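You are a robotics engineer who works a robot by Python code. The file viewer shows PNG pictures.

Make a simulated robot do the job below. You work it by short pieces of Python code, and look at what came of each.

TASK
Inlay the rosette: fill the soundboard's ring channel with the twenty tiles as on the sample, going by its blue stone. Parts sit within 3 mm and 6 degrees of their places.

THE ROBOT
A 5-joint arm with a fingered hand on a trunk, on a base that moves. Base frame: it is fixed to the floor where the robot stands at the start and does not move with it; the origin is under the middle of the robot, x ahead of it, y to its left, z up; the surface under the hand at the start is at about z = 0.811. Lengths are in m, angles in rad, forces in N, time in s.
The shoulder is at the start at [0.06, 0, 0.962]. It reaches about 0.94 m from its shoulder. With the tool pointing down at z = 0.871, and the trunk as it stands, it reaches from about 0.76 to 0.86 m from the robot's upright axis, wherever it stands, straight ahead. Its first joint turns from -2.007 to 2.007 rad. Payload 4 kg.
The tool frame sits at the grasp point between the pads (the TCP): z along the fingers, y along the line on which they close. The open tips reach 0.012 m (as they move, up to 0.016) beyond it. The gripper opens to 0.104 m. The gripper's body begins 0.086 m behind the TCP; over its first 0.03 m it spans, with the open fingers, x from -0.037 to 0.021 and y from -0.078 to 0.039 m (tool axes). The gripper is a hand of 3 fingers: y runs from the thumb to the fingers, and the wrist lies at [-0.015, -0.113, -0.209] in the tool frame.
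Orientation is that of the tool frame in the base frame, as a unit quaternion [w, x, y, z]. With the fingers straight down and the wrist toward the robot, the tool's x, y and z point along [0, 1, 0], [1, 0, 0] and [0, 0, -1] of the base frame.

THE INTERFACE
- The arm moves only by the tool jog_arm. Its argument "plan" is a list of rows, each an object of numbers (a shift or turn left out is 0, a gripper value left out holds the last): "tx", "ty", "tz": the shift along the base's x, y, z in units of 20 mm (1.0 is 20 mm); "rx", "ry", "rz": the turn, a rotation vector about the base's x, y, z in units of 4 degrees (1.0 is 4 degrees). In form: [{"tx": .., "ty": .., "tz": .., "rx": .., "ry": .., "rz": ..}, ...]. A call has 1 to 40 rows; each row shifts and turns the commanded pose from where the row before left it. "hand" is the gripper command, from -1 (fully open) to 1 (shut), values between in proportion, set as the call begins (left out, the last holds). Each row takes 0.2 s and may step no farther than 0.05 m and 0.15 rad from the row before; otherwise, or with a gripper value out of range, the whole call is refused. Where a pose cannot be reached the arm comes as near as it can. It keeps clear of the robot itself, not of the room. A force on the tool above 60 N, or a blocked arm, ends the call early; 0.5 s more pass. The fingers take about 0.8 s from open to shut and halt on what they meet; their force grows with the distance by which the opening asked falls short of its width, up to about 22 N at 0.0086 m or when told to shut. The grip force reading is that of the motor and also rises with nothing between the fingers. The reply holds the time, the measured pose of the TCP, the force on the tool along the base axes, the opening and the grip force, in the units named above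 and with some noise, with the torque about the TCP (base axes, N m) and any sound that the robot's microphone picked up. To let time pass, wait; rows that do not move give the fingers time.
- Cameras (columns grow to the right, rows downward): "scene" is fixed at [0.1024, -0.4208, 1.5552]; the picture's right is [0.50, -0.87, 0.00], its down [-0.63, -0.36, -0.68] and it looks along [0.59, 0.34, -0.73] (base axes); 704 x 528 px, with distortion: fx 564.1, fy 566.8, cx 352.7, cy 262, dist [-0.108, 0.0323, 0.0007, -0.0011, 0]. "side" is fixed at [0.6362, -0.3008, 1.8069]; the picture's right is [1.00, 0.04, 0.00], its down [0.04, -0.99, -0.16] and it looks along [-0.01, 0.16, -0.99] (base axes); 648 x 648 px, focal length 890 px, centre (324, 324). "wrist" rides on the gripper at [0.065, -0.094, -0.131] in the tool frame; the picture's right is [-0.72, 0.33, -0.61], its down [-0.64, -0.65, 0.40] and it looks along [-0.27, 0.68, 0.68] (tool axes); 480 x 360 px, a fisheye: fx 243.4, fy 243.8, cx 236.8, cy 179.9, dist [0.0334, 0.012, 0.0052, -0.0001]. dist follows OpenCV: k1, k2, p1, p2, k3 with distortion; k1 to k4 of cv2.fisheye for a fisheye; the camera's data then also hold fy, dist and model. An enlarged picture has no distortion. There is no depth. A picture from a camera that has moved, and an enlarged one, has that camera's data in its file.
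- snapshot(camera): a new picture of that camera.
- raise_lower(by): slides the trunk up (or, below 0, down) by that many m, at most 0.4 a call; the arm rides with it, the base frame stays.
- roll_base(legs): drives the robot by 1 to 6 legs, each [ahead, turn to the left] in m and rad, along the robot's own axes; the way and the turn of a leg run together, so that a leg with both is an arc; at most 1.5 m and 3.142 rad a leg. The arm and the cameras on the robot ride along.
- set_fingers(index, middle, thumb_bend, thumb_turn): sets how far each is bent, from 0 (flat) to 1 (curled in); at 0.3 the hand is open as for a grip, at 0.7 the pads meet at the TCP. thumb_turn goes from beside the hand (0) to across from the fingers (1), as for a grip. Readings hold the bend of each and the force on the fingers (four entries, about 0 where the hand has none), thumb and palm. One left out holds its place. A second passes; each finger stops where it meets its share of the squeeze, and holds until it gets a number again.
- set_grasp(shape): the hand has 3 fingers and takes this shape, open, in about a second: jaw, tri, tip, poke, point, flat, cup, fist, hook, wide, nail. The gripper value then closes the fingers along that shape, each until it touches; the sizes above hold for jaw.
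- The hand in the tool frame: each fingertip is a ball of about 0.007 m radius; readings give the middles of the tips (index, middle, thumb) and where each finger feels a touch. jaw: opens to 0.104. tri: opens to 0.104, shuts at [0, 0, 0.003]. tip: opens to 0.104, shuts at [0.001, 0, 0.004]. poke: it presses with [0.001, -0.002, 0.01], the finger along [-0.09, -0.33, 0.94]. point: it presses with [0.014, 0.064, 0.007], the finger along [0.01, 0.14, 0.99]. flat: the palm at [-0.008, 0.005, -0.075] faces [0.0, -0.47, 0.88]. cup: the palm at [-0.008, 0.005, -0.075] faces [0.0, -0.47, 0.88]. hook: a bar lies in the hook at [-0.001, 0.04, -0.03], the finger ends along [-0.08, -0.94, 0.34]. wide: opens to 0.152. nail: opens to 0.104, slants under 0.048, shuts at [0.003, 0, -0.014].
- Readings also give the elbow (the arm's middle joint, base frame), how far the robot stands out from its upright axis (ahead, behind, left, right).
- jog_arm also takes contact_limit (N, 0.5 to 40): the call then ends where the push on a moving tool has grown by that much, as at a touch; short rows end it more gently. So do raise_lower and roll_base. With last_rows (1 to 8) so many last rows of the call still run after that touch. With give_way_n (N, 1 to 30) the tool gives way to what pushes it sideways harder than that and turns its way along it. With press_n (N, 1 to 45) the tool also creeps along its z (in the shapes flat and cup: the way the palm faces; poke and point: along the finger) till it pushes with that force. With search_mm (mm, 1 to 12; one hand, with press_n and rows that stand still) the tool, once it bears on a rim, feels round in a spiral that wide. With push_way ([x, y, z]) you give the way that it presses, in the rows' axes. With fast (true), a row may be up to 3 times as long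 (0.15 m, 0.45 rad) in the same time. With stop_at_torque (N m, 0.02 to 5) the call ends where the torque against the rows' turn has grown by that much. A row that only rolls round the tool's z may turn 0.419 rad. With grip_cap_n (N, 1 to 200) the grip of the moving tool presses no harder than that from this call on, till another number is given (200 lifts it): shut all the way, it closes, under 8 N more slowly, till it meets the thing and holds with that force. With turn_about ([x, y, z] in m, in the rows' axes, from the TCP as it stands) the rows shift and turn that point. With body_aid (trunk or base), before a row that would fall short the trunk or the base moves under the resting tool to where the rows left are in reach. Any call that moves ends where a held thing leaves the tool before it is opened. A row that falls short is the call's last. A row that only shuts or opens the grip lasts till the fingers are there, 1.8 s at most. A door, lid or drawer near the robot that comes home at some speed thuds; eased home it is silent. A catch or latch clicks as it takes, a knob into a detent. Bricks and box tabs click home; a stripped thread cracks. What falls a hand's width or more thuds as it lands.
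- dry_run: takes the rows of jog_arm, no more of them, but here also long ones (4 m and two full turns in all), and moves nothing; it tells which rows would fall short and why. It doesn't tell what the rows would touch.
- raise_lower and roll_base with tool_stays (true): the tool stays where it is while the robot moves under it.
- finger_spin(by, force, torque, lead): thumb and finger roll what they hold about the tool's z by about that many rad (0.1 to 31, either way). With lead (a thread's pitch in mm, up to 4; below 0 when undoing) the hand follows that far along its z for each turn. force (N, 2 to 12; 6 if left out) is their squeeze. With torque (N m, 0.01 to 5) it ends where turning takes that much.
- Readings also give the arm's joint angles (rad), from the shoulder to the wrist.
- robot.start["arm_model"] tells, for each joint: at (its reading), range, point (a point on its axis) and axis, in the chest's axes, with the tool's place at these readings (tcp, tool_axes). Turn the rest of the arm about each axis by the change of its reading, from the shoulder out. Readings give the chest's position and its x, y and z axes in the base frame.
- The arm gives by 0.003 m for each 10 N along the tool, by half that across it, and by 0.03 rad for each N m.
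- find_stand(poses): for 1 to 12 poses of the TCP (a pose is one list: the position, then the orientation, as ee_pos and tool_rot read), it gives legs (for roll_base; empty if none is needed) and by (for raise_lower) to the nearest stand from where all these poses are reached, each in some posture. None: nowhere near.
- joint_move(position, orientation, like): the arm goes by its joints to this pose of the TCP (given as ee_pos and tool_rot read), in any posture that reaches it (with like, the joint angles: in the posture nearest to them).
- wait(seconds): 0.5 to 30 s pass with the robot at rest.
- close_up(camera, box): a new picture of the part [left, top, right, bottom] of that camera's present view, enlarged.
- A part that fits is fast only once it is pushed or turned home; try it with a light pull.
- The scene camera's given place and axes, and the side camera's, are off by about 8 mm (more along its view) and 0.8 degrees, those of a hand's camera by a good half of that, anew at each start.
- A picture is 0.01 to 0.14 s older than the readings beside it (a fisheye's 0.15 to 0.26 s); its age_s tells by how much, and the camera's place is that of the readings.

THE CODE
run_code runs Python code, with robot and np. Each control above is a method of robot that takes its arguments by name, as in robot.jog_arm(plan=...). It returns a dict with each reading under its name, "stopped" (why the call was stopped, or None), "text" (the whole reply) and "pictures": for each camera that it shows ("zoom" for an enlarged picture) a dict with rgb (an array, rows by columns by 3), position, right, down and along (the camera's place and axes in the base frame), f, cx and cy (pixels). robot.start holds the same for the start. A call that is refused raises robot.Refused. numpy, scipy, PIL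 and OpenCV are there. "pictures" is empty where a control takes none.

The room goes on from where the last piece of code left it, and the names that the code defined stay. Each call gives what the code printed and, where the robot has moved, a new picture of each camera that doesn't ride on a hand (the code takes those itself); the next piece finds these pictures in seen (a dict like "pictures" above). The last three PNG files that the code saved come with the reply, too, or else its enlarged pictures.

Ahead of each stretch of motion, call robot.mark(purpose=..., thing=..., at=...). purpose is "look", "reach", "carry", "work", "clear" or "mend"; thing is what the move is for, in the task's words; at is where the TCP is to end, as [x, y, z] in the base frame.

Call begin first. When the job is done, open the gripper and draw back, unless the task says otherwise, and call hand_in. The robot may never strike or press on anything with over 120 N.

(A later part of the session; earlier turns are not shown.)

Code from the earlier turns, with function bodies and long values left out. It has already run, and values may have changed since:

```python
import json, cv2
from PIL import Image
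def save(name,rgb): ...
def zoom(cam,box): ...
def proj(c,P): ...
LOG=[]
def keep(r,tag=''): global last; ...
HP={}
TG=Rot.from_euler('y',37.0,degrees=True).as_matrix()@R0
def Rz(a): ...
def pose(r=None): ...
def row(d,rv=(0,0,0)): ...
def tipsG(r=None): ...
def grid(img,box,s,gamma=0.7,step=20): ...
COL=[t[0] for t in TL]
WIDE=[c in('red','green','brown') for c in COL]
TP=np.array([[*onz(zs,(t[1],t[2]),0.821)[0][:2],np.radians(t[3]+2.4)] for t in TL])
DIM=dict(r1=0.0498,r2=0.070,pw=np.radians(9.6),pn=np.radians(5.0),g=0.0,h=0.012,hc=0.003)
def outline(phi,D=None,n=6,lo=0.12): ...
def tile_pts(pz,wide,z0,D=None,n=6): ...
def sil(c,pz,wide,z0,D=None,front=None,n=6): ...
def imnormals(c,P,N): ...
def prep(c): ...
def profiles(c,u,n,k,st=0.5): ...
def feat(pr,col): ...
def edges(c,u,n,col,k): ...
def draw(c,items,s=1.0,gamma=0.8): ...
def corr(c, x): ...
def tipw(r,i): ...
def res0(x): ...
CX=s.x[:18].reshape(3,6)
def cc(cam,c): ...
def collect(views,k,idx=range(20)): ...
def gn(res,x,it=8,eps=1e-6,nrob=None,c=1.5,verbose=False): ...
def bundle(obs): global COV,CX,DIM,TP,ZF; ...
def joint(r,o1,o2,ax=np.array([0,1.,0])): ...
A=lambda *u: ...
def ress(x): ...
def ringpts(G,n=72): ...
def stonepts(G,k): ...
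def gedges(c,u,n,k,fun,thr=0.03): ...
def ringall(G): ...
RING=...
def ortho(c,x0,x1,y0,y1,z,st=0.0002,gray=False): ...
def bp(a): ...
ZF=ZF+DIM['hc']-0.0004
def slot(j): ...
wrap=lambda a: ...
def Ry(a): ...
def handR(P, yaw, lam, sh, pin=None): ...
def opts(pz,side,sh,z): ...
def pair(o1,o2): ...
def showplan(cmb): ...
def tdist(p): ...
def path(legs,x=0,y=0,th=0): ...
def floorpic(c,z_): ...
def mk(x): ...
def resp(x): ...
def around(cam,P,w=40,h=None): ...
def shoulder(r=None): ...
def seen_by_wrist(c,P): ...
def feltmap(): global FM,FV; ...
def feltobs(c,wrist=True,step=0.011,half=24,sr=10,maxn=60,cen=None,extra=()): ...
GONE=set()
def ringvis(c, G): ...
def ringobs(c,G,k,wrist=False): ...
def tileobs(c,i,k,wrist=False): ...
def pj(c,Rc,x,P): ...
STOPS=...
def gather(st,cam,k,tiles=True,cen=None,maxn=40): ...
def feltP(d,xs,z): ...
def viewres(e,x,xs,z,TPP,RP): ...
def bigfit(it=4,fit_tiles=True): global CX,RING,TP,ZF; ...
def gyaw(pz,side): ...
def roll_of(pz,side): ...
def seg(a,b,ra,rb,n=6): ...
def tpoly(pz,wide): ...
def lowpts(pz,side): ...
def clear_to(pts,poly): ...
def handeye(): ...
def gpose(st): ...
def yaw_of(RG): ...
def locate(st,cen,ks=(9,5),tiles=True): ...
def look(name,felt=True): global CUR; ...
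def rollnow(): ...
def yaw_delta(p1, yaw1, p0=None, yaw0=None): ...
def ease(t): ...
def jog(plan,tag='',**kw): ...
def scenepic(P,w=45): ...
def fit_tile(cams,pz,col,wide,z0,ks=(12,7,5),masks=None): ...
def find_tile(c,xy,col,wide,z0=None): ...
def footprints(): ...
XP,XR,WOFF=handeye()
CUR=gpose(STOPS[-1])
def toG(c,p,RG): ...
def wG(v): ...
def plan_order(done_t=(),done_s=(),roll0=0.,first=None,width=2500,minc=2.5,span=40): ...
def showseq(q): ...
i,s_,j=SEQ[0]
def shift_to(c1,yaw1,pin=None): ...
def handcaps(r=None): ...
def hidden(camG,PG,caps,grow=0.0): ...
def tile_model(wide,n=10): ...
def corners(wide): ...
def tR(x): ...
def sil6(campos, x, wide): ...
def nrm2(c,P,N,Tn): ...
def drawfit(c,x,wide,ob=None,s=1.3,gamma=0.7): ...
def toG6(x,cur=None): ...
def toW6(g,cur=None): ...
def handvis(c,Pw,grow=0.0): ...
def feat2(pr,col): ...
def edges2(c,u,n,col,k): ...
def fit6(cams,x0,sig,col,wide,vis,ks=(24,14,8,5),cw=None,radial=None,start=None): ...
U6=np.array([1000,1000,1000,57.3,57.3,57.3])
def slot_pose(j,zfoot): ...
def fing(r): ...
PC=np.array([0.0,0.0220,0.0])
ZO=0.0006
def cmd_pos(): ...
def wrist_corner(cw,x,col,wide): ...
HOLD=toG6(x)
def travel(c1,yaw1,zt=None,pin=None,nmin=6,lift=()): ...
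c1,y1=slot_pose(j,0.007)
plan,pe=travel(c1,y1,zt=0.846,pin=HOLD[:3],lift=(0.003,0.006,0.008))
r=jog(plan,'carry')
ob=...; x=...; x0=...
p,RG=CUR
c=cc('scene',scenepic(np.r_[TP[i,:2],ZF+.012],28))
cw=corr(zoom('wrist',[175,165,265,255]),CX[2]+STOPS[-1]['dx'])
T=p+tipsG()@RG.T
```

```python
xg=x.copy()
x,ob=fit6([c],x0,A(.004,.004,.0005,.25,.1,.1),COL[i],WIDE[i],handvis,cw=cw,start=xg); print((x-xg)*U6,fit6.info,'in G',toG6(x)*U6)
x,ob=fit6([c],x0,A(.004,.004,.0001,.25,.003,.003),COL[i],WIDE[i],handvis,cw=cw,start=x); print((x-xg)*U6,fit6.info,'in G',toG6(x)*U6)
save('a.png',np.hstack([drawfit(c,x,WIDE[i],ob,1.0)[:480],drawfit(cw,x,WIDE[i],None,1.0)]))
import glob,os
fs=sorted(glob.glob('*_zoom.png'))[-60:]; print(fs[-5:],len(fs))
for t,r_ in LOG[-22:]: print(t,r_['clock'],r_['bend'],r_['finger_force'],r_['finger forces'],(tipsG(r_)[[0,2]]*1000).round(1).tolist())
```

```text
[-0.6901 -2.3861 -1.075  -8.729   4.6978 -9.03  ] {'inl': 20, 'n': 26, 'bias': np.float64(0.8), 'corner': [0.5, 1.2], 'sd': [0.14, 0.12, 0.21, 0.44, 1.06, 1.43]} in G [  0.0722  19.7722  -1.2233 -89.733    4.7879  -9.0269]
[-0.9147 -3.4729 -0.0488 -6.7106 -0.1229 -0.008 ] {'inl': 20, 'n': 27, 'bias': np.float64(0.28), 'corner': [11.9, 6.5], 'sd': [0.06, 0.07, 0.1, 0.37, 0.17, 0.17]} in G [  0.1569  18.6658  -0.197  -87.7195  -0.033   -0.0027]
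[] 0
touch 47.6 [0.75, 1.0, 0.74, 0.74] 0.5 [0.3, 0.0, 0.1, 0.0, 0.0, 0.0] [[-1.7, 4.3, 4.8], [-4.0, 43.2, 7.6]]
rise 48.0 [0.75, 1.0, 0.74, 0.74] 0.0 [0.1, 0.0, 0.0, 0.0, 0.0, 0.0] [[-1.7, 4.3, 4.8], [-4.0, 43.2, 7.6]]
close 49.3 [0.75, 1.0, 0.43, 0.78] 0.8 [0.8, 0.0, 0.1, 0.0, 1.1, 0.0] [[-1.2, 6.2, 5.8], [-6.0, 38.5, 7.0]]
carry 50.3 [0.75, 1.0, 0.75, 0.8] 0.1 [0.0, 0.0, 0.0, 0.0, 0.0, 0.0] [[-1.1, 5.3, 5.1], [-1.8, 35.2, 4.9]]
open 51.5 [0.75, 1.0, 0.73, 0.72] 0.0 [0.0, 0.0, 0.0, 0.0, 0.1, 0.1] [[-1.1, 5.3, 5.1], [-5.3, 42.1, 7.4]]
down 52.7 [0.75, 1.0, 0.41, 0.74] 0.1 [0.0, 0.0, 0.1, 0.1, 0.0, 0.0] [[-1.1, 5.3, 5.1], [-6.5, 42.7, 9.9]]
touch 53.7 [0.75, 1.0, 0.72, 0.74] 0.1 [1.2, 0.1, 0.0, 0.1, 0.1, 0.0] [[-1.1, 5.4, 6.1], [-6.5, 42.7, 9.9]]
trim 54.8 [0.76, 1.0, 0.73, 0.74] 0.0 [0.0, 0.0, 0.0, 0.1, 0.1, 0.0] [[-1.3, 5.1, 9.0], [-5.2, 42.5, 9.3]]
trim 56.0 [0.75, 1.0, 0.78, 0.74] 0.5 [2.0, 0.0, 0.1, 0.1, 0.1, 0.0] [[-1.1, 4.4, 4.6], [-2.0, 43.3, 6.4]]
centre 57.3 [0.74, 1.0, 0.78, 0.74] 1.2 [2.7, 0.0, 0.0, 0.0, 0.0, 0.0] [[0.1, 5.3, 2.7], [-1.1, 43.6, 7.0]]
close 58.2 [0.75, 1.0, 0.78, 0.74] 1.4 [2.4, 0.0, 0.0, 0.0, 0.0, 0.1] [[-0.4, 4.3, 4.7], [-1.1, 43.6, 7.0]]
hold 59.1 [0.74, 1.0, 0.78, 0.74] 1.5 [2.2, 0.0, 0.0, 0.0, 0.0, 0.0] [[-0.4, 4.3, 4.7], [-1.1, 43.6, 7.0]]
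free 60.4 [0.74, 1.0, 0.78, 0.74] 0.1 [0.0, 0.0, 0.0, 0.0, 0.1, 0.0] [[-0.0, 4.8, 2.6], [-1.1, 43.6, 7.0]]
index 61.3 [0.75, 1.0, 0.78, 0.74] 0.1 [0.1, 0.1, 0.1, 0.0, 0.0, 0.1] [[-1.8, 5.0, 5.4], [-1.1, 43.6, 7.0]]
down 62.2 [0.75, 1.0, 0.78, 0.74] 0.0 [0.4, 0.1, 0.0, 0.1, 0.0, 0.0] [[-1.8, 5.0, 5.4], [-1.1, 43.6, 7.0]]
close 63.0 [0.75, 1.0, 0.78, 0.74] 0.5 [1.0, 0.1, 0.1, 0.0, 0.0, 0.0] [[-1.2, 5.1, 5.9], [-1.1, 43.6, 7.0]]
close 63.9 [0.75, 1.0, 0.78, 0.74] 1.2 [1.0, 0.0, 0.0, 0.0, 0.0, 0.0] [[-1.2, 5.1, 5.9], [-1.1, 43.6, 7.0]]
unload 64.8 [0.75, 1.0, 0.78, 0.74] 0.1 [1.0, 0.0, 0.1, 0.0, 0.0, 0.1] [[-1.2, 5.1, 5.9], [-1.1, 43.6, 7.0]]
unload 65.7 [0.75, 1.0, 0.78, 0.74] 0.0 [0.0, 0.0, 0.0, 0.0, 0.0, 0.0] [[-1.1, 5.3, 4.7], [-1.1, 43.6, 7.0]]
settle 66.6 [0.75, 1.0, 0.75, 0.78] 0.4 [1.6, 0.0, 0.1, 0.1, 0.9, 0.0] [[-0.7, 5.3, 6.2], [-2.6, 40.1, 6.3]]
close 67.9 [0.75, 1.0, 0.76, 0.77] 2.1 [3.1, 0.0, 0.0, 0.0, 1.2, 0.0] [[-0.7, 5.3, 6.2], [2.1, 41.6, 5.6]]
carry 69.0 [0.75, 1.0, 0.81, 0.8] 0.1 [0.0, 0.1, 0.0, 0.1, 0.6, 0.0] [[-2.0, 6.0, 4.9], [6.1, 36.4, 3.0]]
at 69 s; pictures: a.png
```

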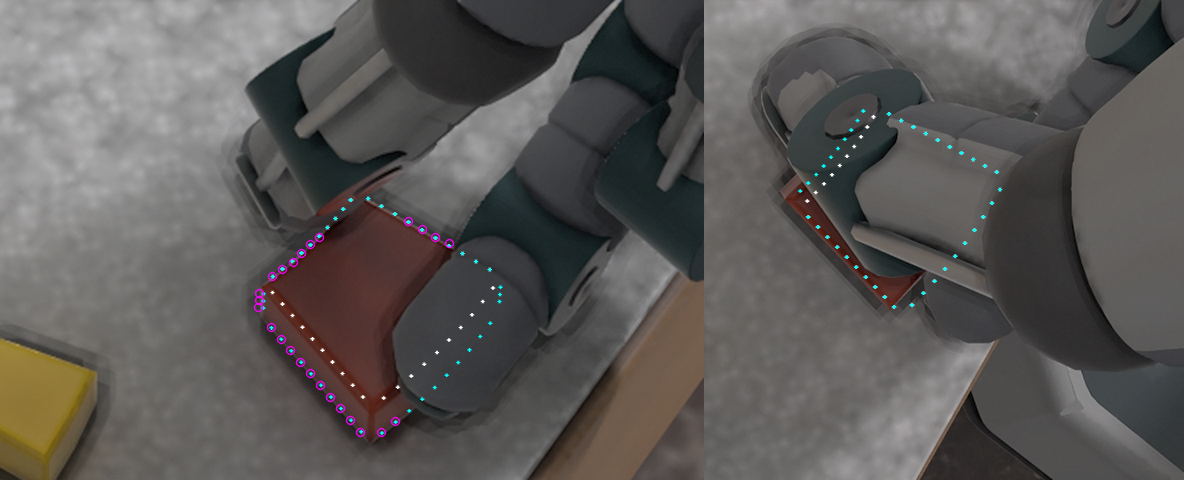

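```python
import time, inspect
import re
def touches(r):
    l=[l for l in r['text'].split('\n') if l.startswith('touch')]
    if not l: return None
    s=l[0].split(':',1)[1].strip().replace('-,','None,').replace(' -]',' None]')
    return eval(s)
for n,(tag,r) in enumerate(LOG):
    if 'fingertips' not in r: continue
    T=tipsG(r)*1000
    tc=touches(r)
    tcs=[None if t is None else (np.array(t)@TG.T*1000).round(1).tolist() for t in tc] if tc else ''
    p,R=pose(r); RG=R@TG.T
    print(n,tag,'t%.1f'%r['clock'],'bend',r.get('bend'),'I',T[0].round(1).tolist(),'M',T[1].round(0).tolist(),'T',T[2].round(1).tolist(),'ff',r.get('finger forces'),'mot',r['finger_force'],'F',r['wrist_force'],'z%.1f'%((p[2]-ZF)*1000),tcs)
```

```text
0 start t0.0 bend [0.3, 0.3, 0.3, 0.97] I [44.4, 5.9, -37.7] M [45.0, -12.0, -39.0] T [-48.8, 0.0, 34.0] ff [0.1, 0.0, 0.1, 0.0, 0.0, 0.1] mot 0.0 F [1.4, -0.5, 0.3] z267.5 
1 nail t0.9 bend [0.31, 0.9, 0.3, 0.97] I [44.2, 0.9, -37.6] M [23.0, -10.0, 36.0] T [-48.8, 0.0, 34.0] ff [0.0, 0.1, 0.0, 0.0, 0.0, 0.1] mot 0.1 F [-0.2, -1.0, 1.0] z267.6 
2 nail55 t2.8 bend [0.72, 0.94, 0.5, 1.0] I [22.0, 2.4, 0.7] M [26.0, -9.0, 41.0] T [-7.3, 2.5, 24.4] ff [0.0, 0.1, 0.0, 0.1, 0.0, 0.0] mot 0.0 F [0.0, -0.3, -0.5] z204.2 
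3 sf1 t4.1 bend [0.74, 1.0, 0.44, 0.99] I [6.0, 6.7, 3.3] M [30.0, -10.0, 51.0] T [-4.7, 14.0, 4.6] ff [0.0, 0.1, 0.1, 0.0, 0.2, 0.0] mot 0.0 F [-0.1, 0.0, 0.2] z206.6 
4 sf2 t5.0 bend [0.73, 1.0, 0.55, 0.93] I [0.6, 5.1, -0.1] M [30.0, -10.0, 51.0] T [-27.1, 14.7, 17.9] ff [0.1, 0.0, 0.1, 0.1, 0.0, 0.1] mot 0.1 F [-0.3, 0.7, 0.2] z206.6 
5 sf3 t6.0 bend [0.73, 1.0, 0.72, 0.85] I [0.6, 5.1, -0.1] M [30.0, -10.0, 51.0] T [-5.0, 27.1, 3.5] ff [0.0, 0.0, 0.0, 0.1, 0.0, 0.1] mot 0.1 F [0.9, -0.4, -0.3] z206.6 
6 sf4 t7.3 bend [0.74, 1.0, 0.72, 0.73] I [-0.1, 4.7, 2.7] M [30.0, -10.0, 51.0] T [-4.1, 40.3, 7.3] ff [0.1, 0.1, 0.0, 0.0, 0.0, 0.1] mot 0.0 F [-0.2, -0.7, 0.7] z206.6 
7 sf5 t8.6 bend [0.83, 0.86, 0.76, 0.86] I [-1.4, 3.9, 25.7] M [15.0, -10.0, 31.0] T [-6.9, 30.4, 4.7] ff [0.1, 0.0, 0.1, 0.0, 0.0, 0.1] mot 0.0 F [0.4, -0.1, -0.4] z206.6 
8 sf6 t9.9 bend [0.58, 0.64, 0.71, 0.79] I [17.4, 5.8, -16.8] M [20.0, -10.0, -9.0] T [-8.2, 34.4, 6.1] ff [0.0, 0.1, 0.1, 0.0, 0.1, 0.0] mot 0.1 F [0.8, 1.1, 0.1] z206.6 
9 sf7 t11.2 bend [0.81, 0.5, 0.7, 0.65] I [-1.8, 3.6, 21.7] M [24.0, -11.0, -22.0] T [-3.6, 49.3, 10.6] ff [0.0, 0.0, 0.0, 0.1, 0.0, 0.0] mot 0.1 F [-0.2, 0.8, -0.4] z206.6 
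10 sf8 t12.5 bend [0.89, 0.73, 0.7, 0.65] I [6.4, 4.1, 38.6] M [2.0, -10.0, 0.0] T [-3.6, 49.3, 10.6] ff [0.0, 0.1, 0.0, 0.0, 0.1, 0.0] mot 0.1 F [0.5, 0.4, -1.1] z206.6 
11 sf9 t13.8 bend [0.96, 0.73, 0.71, 0.82] I [21.9, 5.2, 46.7] M [2.0, -10.0, 0.0] T [-6.5, 29.6, 4.9] ff [0.0, 0.0, 0.0, 0.0, 0.0, 0.1] mot 0.0 F [-0.2, 0.0, 0.1] z206.6 
12 drive t18.6 bend [1.0, 0.73, 0.78, 0.8] I [31.4, 5.1, 49.2] M [2.0, -10.0, 0.0] T [-1.2, 28.9, 3.3] ff [0.1, 0.0, 0.0, 0.1, 0.0, 0.0] mot 0.1 F [-0.2, 0.0, 1.2] z205.2 
13 drive t32.2 bend [1.0, 0.73, 0.78, 0.8] I [31.4, 5.1, 49.2] M [2.0, -10.0, 0.0] T [-1.2, 28.9, 3.3] ff [0.0, 0.0, 0.0, 0.0, 0.0, 0.0] mot 0.1 F [0.0, -0.4, 0.8] z205.6 
14 drive2 t33.9 bend [1.0, 0.73, 0.78, 0.8] I [31.4, 5.1, 49.2] M [2.0, -10.0, 0.0] T [-1.2, 28.9, 3.3] ff [0.1, 0.0, 0.1, 0.1, 0.0, 0.0] mot 0.0 F [0.0, 0.2, 0.1] z204.9 
15 hover t37.7 bend [1.0, 0.73, 0.78, 0.8] I [31.4, 5.1, 49.2] M [2.0, -10.0, 0.0] T [-1.2, 28.9, 3.3] ff [0.0, 0.1, 0.0, 0.1, 0.0, 0.0] mot 0.1 F [0.1, 0.4, -0.2] z25.0 
16 hover t39.2 bend [1.0, 0.73, 0.78, 0.8] I [31.4, 5.1, 49.2] M [2.0, -10.0, 0.0] T [-1.2, 28.9, 3.3] ff [0.0, 0.0, 0.1, 0.0, 0.0, 0.0] mot 0.2 F [0.1, -0.3, 0.1] z20.3 
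17 touch t40.9 bend [1.0, 0.72, 0.78, 0.8] I [31.4, 5.1, 49.2] M [3.0, -12.0, -0.0] T [-1.2, 28.9, 3.3] ff [0.0, 4.5, 0.0, 0.0, 0.0, 0.0] mot 2.3 F [-0.7, -2.7, 4.2] z10.5 [None, [18.3, -12.7, -13.6], None]
18 swap t42.2 bend [0.92, 0.86, 0.77, 0.7] I [17.6, 6.5, 42.1] M [-2.0, -10.0, 35.0] T [1.2, 41.0, 7.4] ff [0.1, 0.0, 0.0, 0.0, 0.1, 0.0] mot 0.1 F [-0.1, -0.6, 0.3] z9.2 
19 hover t44.5 bend [0.8, 0.99, 0.75, 0.75] I [-0.8, 5.6, 17.0] M [28.0, -10.0, 50.0] T [0.5, 41.5, 7.4] ff [0.0, 0.0, 0.0, 0.0, 0.1, 0.1] mot 0.1 F [-0.1, 0.0, -1.0] z14.8 
20 wait t45.5 bend [0.75, 1.0, 0.75, 0.75] I [-1.7, 4.3, 4.8] M [29.0, -10.0, 49.0] T [-4.0, 43.2, 7.6] ff [0.1, 0.0, 0.0, 0.0, 0.1, 0.0] mot 0.0 F [-0.5, -0.2, -0.1] z15.0 
21 touch t47.6 bend [0.75, 1.0, 0.74, 0.74] I [-1.7, 4.3, 4.8] M [29.0, -10.0, 49.0] T [-4.0, 43.2, 7.6] ff [0.3, 0.0, 0.1, 0.0, 0.0, 0.0] mot 0.5 F [0.0, -0.2, 0.5] z0.6 
22 rise t48.0 bend [0.75, 1.0, 0.74, 0.74] I [-1.7, 4.3, 4.8] M [29.0, -10.0, 49.0] T [-4.0, 43.2, 7.6] ff [0.1, 0.0, 0.0, 0.0, 0.0, 0.0] mot 0.0 F [0.0, 0.0, 0.5] z2.3 
23 close t49.3 bend [0.75, 1.0, 0.43, 0.78] I [-1.2, 6.2, 5.8] M [29.0, -10.0, 49.0] T [-6.0, 38.5, 7.0] ff [0.8, 0.0, 0.1, 0.0, 1.1, 0.0] mot 0.8 F [0.3, 0.0, 1.4] z2.5 [[-1.8, 12.0, 3.8], None, [-5.5, 32.0, 3.9]]
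24 carry t50.3 bend [0.75, 1.0, 0.75, 0.8] I [-1.1, 5.3, 5.1] M [29.0, -10.0, 49.0] T [-1.8, 35.2, 4.9] ff [0.0, 0.0, 0.0, 0.0, 0.0, 0.0] mot 0.1 F [0.1, 0.0, 1.2] z12.4 
25 open t51.5 bend [0.75, 1.0, 0.73, 0.72] I [-1.1, 5.3, 5.1] M [29.0, -10.0, 49.0] T [-5.3, 42.1, 7.4] ff [0.0, 0.0, 0.0, 0.0, 0.1, 0.1] mot 0.0 F [-0.2, -0.2, 0.9] z12.1 
26 down t52.7 bend [0.75, 1.0, 0.41, 0.74] I [-1.1, 5.3, 5.1] M [29.0, -10.0, 49.0] T [-6.5, 42.7, 9.9] ff [0.0, 0.0, 0.1, 0.1, 0.0, 0.0] mot 0.1 F [0.3, -0.4, 0.6] z0.7 
27 touch t53.7 bend [0.75, 1.0, 0.72, 0.74] I [-1.1, 5.4, 6.1] M [29.0, -10.0, 49.0] T [-6.5, 42.7, 9.9] ff [1.2, 0.1, 0.0, 0.1, 0.1, 0.0] mot 0.1 F [0.0, -0.3, 1.1] z0.5 [[15.0, 6.0, -1.9], None, None]
28 trim t54.8 bend [0.76, 1.0, 0.73, 0.74] I [-1.3, 5.1, 9.0] M [29.0, -10.0, 49.0] T [-5.2, 42.5, 9.3] ff [0.0, 0.0, 0.0, 0.1, 0.1, 0.0] mot 0.0 F [-1.0, -0.5, -0.5] z0.2 
29 trim t56.0 bend [0.75, 1.0, 0.78, 0.74] I [-1.1, 4.4, 4.6] M [29.0, -10.0, 49.0] T [-2.0, 43.3, 6.4] ff [2.0, 0.0, 0.1, 0.1, 0.1, 0.0] mot 0.5 F [-1.2, -0.2, 2.5] z0.9 [[14.6, 5.2, -3.0], None, None]
30 centre t57.3 bend [0.74, 1.0, 0.78, 0.74] I [0.1, 5.3, 2.7] M [29.0, -10.0, 49.0] T [-1.1, 43.6, 7.0] ff [2.7, 0.0, 0.0, 0.0, 0.0, 0.0] mot 1.2 F [0.5, -1.6, 2.4] z1.0 [[16.1, 6.3, -3.6], None, None]
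31 close t58.2 bend [0.75, 1.0, 0.78, 0.74] I [-0.4, 4.3, 4.7] M [29.0, -10.0, 49.0] T [-1.1, 43.6, 7.0] ff [2.4, 0.0, 0.0, 0.0, 0.0, 0.1] mot 1.4 F [0.3, -0.2, 2.1] z0.6 [[15.6, 6.1, -3.6], None, None]
32 hold t59.1 bend [0.74, 1.0, 0.78, 0.74] I [-0.4, 4.3, 4.7] M [29.0, -10.0, 49.0] T [-1.1, 43.6, 7.0] ff [2.2, 0.0, 0.0, 0.0, 0.0, 0.0] mot 1.5 F [1.0, -0.4, 2.8] z0.5 [[16.1, 6.0, -3.5], None, None]
33 free t60.4 bend [0.74, 1.0, 0.78, 0.74] I [-0.0, 4.8, 2.6] M [29.0, -10.0, 49.0] T [-1.1, 43.6, 7.0] ff [0.0, 0.0, 0.0, 0.0, 0.1, 0.0] mot 0.1 F [0.8, -0.8, -0.3] z6.7 
34 index t61.3 bend [0.75, 1.0, 0.78, 0.74] I [-1.8, 5.0, 5.4] M [29.0, -10.0, 49.0] T [-1.1, 43.6, 7.0] ff [0.1, 0.1, 0.1, 0.0, 0.0, 0.1] mot 0.1 F [-0.7, -0.1, 0.3] z6.7 
35 down t62.2 bend [0.75, 1.0, 0.78, 0.74] I [-1.8, 5.0, 5.4] M [29.0, -10.0, 49.0] T [-1.1, 43.6, 7.0] ff [0.4, 0.1, 0.0, 0.1, 0.0, 0.0] mot 0.0 F [-0.3, 0.0, 0.7] z0.6 [[14.7, 6.2, -1.8], None, None]
36 close t63.0 bend [0.75, 1.0, 0.78, 0.74] I [-1.2, 5.1, 5.9] M [29.0, -10.0, 49.0] T [-1.1, 43.6, 7.0] ff [1.0, 0.1, 0.1, 0.0, 0.0, 0.0] mot 0.5 F [0.0, -0.2, 0.8] z0.8 [[14.9, 6.4, -3.3], None, None]
37 close t63.9 bend [0.75, 1.0, 0.78, 0.74] I [-1.2, 5.1, 5.9] M [29.0, -10.0, 49.0] T [-1.1, 43.6, 7.0] ff [1.0, 0.0, 0.0, 0.0, 0.0, 0.0] mot 1.2 F [-0.9, 0.6, 1.6] z0.9 [[14.9, 5.9, -2.6], None, None]
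38 unload t64.8 bend [0.75, 1.0, 0.78, 0.74] I [-1.2, 5.1, 5.9] M [29.0, -10.0, 49.0] T [-1.1, 43.6, 7.0] ff [1.0, 0.0, 0.1, 0.0, 0.0, 0.1] mot 0.1 F [0.7, -0.3, 0.4] z0.9 [[15.0, 5.9, -3.3], None, None]
39 unload t65.7 bend [0.75, 1.0, 0.78, 0.74] I [-1.1, 5.3, 4.7] M [29.0, -10.0, 49.0] T [-1.1, 43.6, 7.0] ff [0.0, 0.0, 0.0, 0.0, 0.0, 0.0] mot 0.0 F [-0.3, -0.3, 0.2] z3.2 
40 settle t66.6 bend [0.75, 1.0, 0.75, 0.78] I [-0.7, 5.3, 6.2] M [29.0, -10.0, 49.0] T [-2.6, 40.1, 6.3] ff [1.6, 0.0, 0.1, 0.1, 0.9, 0.0] mot 0.4 F [-1.0, -0.6, 0.5] z0.2 [[14.4, 10.9, -0.6], None, [-1.6, 32.4, 6.3]]
41 close t67.9 bend [0.75, 1.0, 0.76, 0.77] I [-0.7, 5.3, 6.2] M [29.0, -10.0, 49.0] T [2.1, 41.6, 5.6] ff [3.1, 0.0, 0.0, 0.0, 1.2, 0.0] mot 2.1 F [-1.0, 0.4, 2.3] z0.7 [[15.0, 8.7, -1.3], None, [2.8, 34.0, 6.0]]
42 carry t69.0 bend [0.75, 1.0, 0.81, 0.8] I [-2.0, 6.0, 4.9] M [29.0, -10.0, 49.0] T [6.1, 36.4, 3.0] ff [0.0, 0.1, 0.0, 0.1, 0.6, 0.0] mot 0.1 F [-0.1, -0.1, 1.2] z10.6 [None, None, [6.7, 31.5, -3.1]]
at 69 s; pictures: none, as the robot has not moved
```

```python
w=robot.snapshot(camera='wrist')['pictures']['wrist']
Image.fromarray(w['rgb']).resize((1440,1080),Image.BICUBIC).save('w_now.png')
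s=robot.snapshot(camera='scene')['pictures']['scene']
Image.fromarray(s['rgb']).resize((1408,1056),Image.BICUBIC).save('s_now.png')
s=robot.snapshot(camera='side')['pictures']['side']
Image.fromarray(s['rgb']).resize((1296,1296),Image.BICUBIC).save('t_now.png')
```

```text
at 69 s; pictures: w_now.png, s_now.png, t_now.png
```

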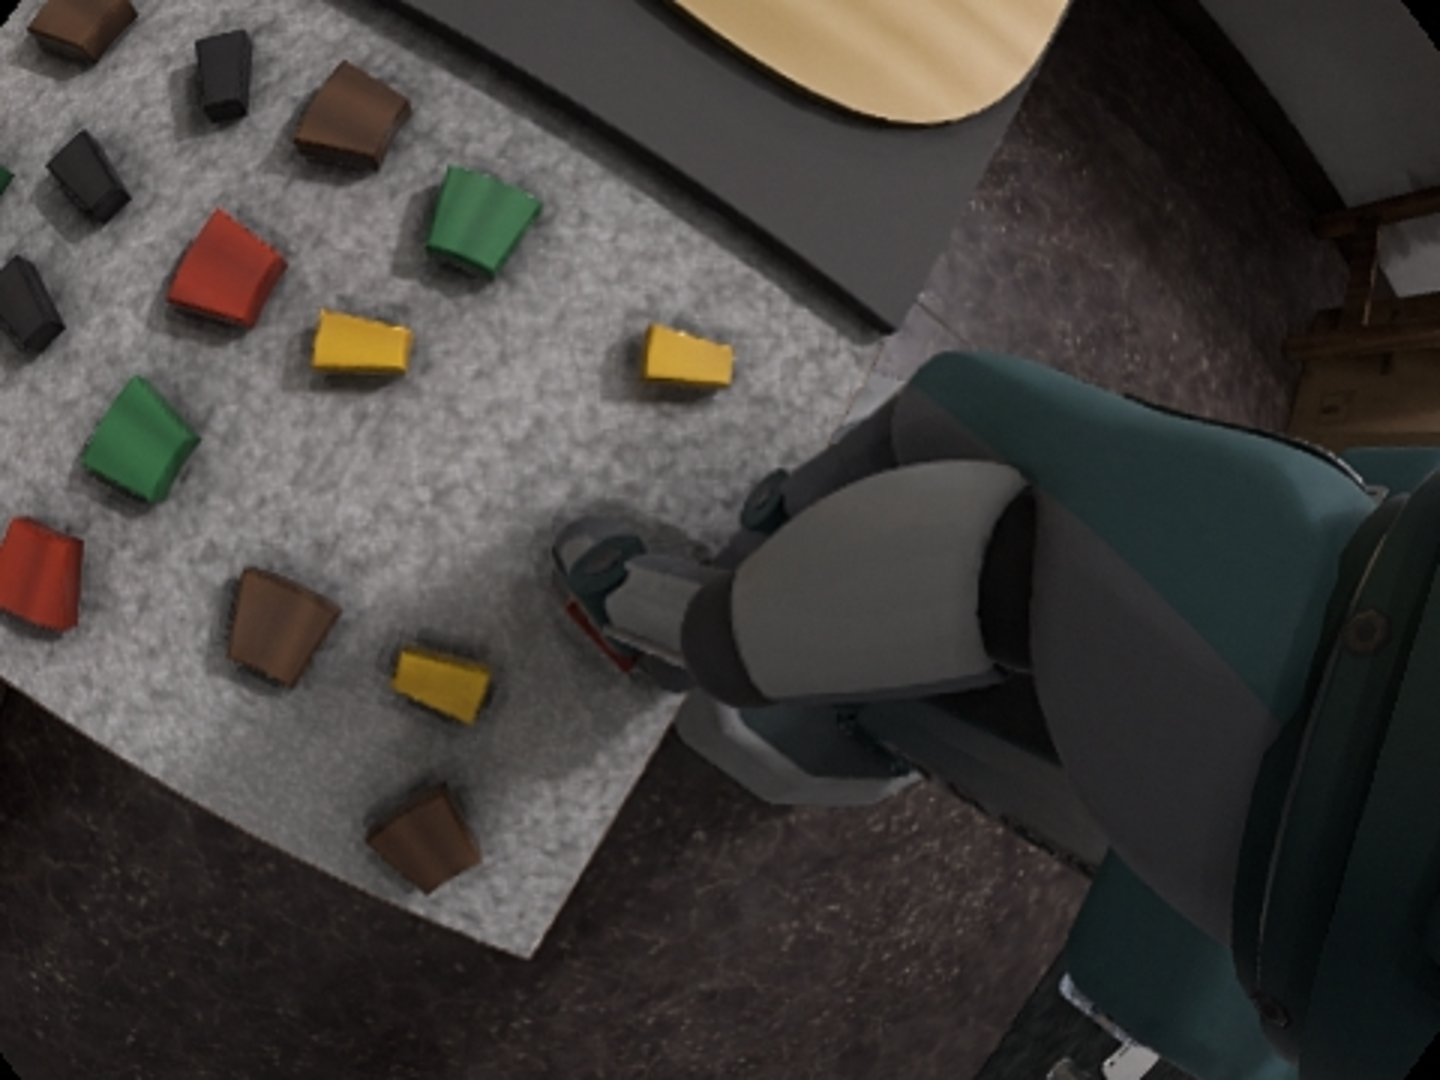

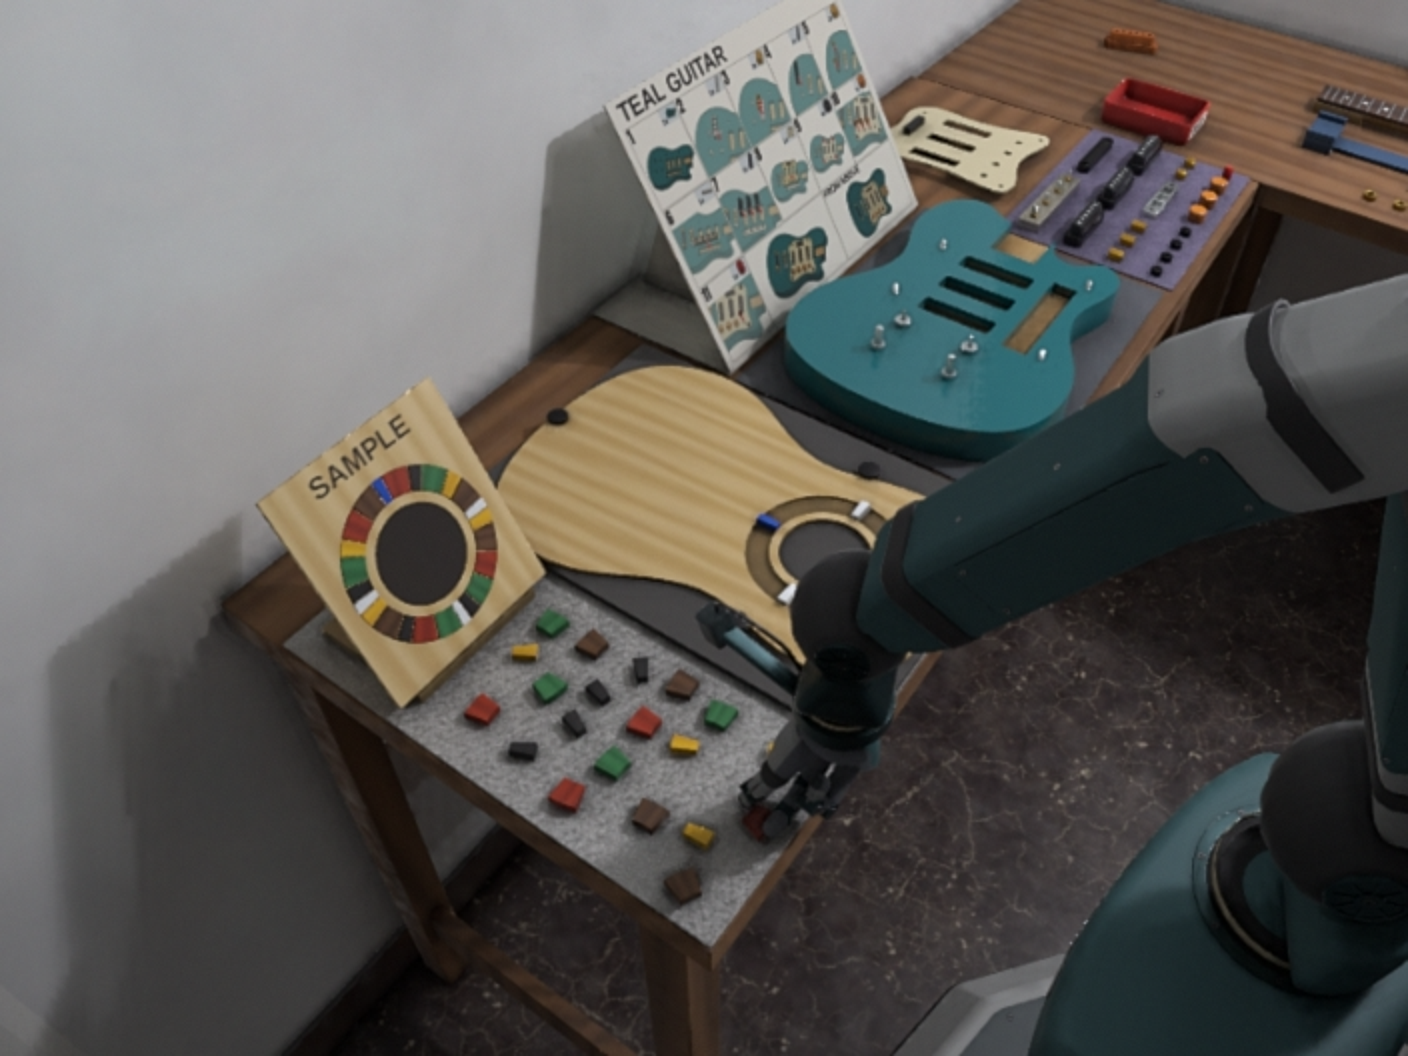

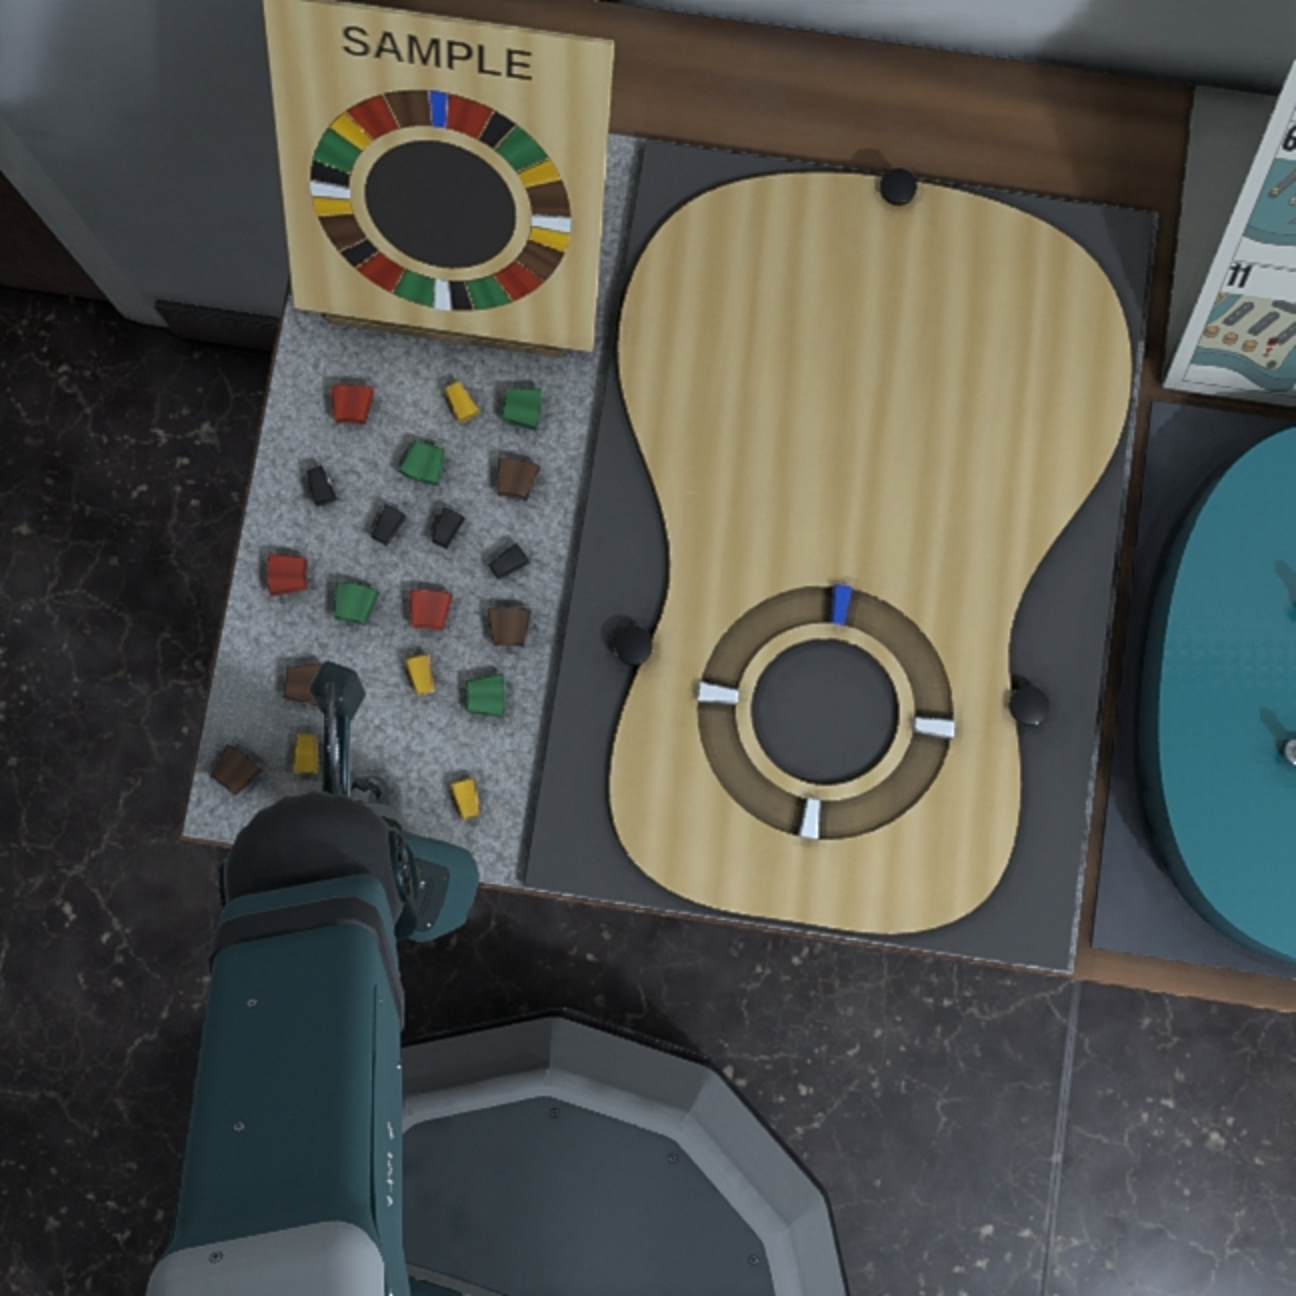

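```python
p,R=pose(last)
def avgzoom(cam,box,n=4):
    zs=[zoom(cam,box) for _ in range(n)]
    z=dict(zs[0]); z['rgb']=np.mean([q['rgb'].astype(np.float32) for q in zs],0); return z
z=avgzoom('scene',[355,380,435,440]); save('a.png',(z['rgb']/255)**0.5*255)
z=avgzoom('wrist',[170,145,280,235]); save('b.png',cv2.resize((z['rgb']/255)**0.5*255,None,fx=2,fy=2,interpolation=cv2.INTER_CUBIC).clip(0,255))
print(z['rgb'].shape, type(HP), list(HP.keys()) if isinstance(HP,dict) else len(HP))
print(np.c_[np.arange(20),np.array(TP)[:,:2].round(4),np.degrees(np.array(TP)[:,2]).round(0)])
print(os.listdir('.'))
```

```text
(480, 480, 3) <class 'dict'> ['nail_open', 'nail55', 'sf1', 'sf2', 'sf3', 'sf4', 'sf5', 'sf7', 'sf8', 'stand', 'stand2']
[[   0.        0.4476   -0.0012   90.    ]
 [   1.        0.4182   -0.104   185.    ]
 [   2.        0.5012   -0.1207   89.    ]
 [   3.        0.4708   -0.2376 -105.    ]
 [   4.        0.5474    0.001    -4.    ]
 [   5.        0.4922   -0.0349  255.    ]
 [   6.        0.4578   -0.119    80.    ]
 [   7.        0.5367   -0.1691    4.    ]
 [   8.        0.5461   -0.0417   82.    ]
 [   9.        0.5471   -0.1284   92.    ]
 [  10.        0.4335   -0.167    -0.    ]
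 [  11.        0.398    -0.2181  -43.    ]
 [  12.        0.5113    0.0031  -59.    ]
 [  13.        0.4989   -0.1589  108.    ]
 [  14.        0.4375   -0.2066  -87.    ]
 [  15.        0.5293   -0.228   107.    ]
 [  16.        0.4333   -0.0511  -67.    ]
 [  17.        0.4737   -0.073    65.    ]
 [  18.        0.508    -0.0731   68.    ]
 [  19.        0.5447   -0.0913   36.    ]]
['now.json', '.link', '.new', 'a.png', '.mark', 'c.png', 's_now.png', '.shown', 'printed.txt', 't_now.png', 'pics', 'w_now.png', 'b.png']
at 69 s; pictures: a.png, b.png
```

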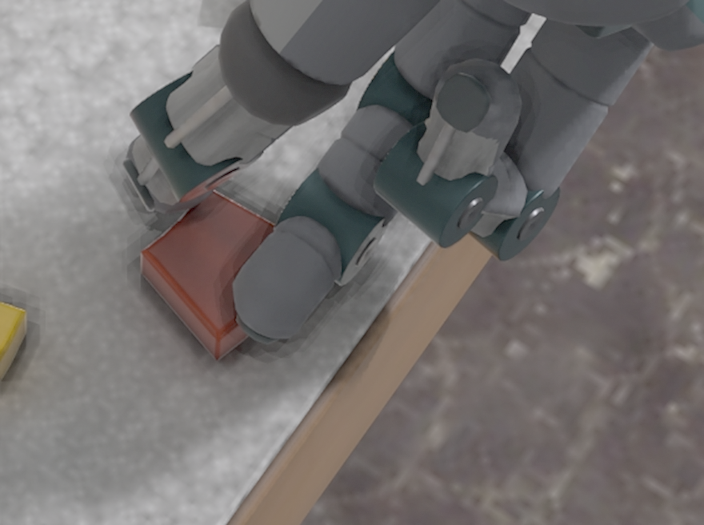

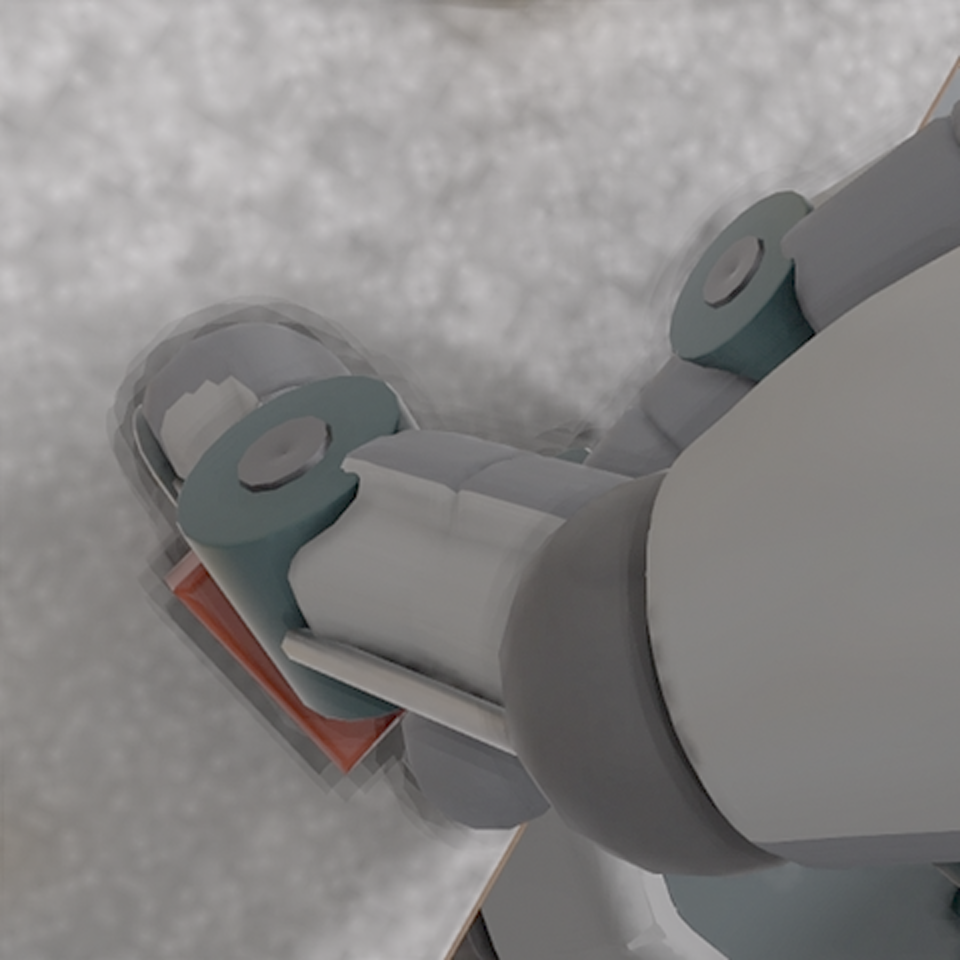

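```python
robot.mark(purpose='mend',thing='red tile',at=[0.465,-0.260,0.8155])
r=keep(robot.set_fingers(index=0.75,thumb_bend=0.70,thumb_turn=0.645),'open'); fing(r); print(r['bend'])
st=look('reopen')
z=avgzoom('scene',[355,380,435,440]); save('a.png',(z['rgb']/255)**0.5*255)
print(x,XP,XR,WOFF,HOLD,PC,ZO)
```

```text
{'finger_force': 0.0, 'finger forces': [0.1, 0.1, 0.0, 0.1, 0.0, 0.0], 'mean force': [0.27, 0.08, 0.06], 'grip_width': 0.0193} tips [[-0.7, 5.5, 6.2], [-4.6, 39.9, 7.0]] touch []
[0.75, 1.0, 0.74, 0.75]
reopen fit (132, 0.31) dx [-1.  -2.3  0.5 -0.7  0.9 -0.2] reading-located [ 0.5 -0.3  1.5] tilt [-0.04  0.02]
[ 0.4699 -0.2411  0.8136 -1.8102  0.0004  0.0001] [ 0.0615 -0.0978 -0.1319] [[-0.7166 -0.6451 -0.2652]
 [ 0.3303 -0.6487  0.6857]
 [-0.6143  0.4038  0.6779]] [-0.0002  0.0002  0.0004] [-0.0003  0.0227  0.0077 -1.4142  0.003  -0.0014] [0.    0.022 0.   ] 0.0006
at 70 s; pictures: scene, side, a.png
```

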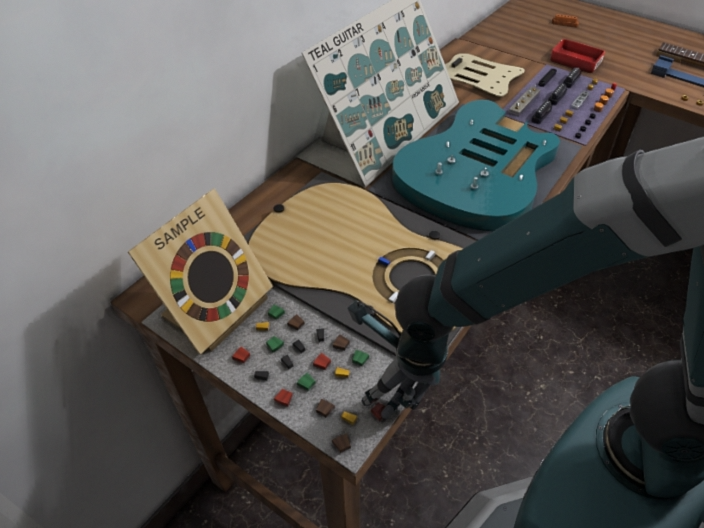

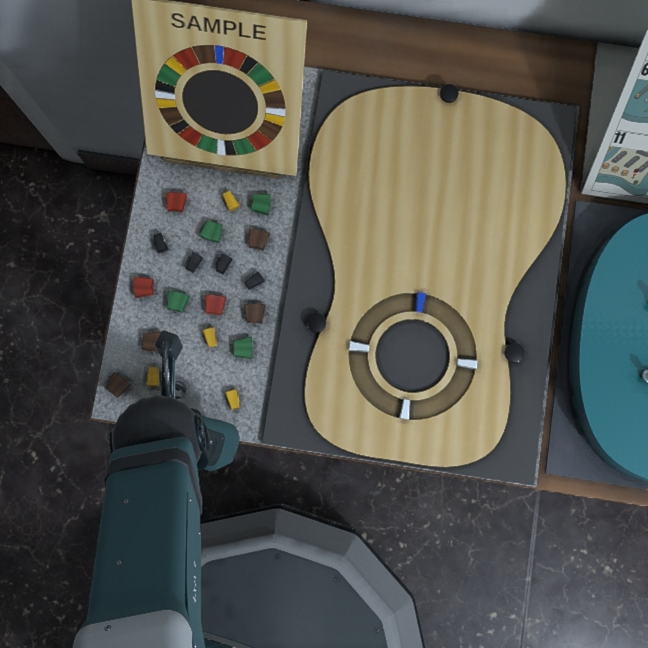

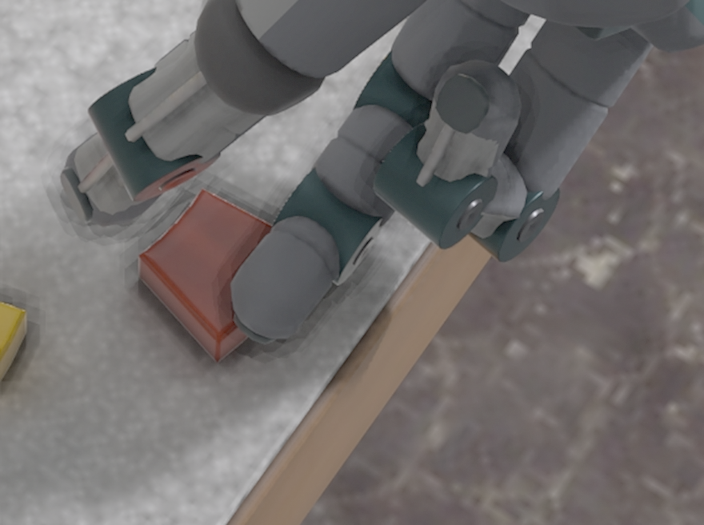

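```python
print(DIM, RING)
zs_=cc('scene',z if False else zoom('scene',[355,380,435,440]))
x,ob=fit6([zs_],[0.4699,-0.2411,ZF+DIM['h'],-1.8102,0,0],np.array([.004,.004,.0001,.2,.002,.002]),'red',True,handvis)
print(x.round(4),np.degrees(x[3]).round(1),fit6.info, 'in G',(toG6(x)*U6).round(1))
save('a.png',drawfit(zs_,x,True,ob))
print(CUR[0],np.degrees(yaw_of(CUR[1])), (CUR[0][2]-ZF)*1000)
print(robot.dry_run(plan=[row([0,0,0.0002])])['text'])
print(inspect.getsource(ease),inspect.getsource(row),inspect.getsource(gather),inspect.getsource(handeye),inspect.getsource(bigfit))
```

```text
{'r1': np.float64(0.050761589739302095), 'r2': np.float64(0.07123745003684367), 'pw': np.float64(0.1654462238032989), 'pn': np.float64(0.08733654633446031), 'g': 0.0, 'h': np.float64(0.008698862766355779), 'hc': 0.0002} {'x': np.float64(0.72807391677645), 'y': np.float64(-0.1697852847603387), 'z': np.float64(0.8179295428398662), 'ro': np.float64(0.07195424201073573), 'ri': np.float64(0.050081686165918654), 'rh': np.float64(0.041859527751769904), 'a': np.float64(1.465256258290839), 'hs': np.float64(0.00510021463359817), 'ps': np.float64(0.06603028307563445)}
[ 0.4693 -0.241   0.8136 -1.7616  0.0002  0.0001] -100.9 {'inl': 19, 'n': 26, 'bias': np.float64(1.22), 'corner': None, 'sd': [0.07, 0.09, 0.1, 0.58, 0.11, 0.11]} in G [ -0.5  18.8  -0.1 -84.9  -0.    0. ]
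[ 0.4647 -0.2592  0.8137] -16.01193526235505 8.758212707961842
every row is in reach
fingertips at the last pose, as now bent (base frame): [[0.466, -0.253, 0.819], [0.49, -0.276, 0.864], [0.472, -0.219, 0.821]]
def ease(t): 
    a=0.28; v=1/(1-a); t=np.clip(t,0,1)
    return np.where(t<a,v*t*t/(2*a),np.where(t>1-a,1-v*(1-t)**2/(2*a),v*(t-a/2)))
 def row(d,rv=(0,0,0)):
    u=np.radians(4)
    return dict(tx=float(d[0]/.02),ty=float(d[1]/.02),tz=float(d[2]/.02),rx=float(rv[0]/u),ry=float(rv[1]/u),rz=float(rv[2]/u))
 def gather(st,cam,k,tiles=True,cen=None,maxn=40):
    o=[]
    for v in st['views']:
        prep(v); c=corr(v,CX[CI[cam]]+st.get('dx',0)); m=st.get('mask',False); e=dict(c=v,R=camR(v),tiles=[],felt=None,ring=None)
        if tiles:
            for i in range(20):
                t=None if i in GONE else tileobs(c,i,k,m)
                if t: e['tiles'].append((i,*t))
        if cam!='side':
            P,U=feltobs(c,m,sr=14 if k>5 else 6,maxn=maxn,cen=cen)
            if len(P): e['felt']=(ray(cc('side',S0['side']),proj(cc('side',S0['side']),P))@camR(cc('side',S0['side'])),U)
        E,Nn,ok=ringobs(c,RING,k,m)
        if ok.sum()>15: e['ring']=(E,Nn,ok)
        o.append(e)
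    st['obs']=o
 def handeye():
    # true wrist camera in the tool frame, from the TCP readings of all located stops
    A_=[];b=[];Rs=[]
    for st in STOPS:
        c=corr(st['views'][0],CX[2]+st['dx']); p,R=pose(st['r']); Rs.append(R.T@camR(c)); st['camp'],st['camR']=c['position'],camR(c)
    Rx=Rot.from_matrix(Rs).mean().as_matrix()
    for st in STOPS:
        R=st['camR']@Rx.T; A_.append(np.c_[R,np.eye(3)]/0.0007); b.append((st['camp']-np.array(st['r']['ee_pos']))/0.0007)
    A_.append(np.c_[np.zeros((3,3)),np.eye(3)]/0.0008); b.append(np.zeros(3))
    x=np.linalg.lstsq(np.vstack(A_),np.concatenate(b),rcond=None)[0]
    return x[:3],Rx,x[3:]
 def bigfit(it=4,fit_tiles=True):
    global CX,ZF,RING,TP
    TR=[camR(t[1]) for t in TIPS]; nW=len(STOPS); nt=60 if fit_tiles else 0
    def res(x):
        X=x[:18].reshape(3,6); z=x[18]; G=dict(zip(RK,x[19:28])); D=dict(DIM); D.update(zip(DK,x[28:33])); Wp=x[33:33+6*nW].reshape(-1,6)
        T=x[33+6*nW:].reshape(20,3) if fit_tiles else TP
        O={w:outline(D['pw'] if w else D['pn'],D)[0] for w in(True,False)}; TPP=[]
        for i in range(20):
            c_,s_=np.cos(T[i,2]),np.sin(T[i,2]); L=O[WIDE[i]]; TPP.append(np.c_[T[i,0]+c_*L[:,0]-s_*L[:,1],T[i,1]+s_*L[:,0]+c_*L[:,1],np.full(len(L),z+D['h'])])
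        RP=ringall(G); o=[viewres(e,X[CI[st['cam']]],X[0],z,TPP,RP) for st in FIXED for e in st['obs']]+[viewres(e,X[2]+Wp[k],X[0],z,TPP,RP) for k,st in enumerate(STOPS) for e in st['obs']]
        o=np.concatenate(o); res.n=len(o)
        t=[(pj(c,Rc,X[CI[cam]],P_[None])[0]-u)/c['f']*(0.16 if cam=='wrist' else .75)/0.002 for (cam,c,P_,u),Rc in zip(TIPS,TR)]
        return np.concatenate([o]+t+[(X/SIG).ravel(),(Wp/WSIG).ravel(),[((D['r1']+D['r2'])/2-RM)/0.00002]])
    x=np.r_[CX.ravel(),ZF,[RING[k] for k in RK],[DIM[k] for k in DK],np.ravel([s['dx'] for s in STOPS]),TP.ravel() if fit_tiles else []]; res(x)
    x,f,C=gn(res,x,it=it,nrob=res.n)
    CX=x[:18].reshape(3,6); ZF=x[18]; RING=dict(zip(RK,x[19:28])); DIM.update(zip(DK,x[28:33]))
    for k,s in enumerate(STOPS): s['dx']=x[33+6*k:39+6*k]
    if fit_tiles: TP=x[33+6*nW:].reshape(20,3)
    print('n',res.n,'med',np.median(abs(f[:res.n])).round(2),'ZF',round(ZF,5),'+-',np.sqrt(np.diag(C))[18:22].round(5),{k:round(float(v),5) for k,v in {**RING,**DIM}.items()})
at 70 s; pictures: scene, side, a.png
```

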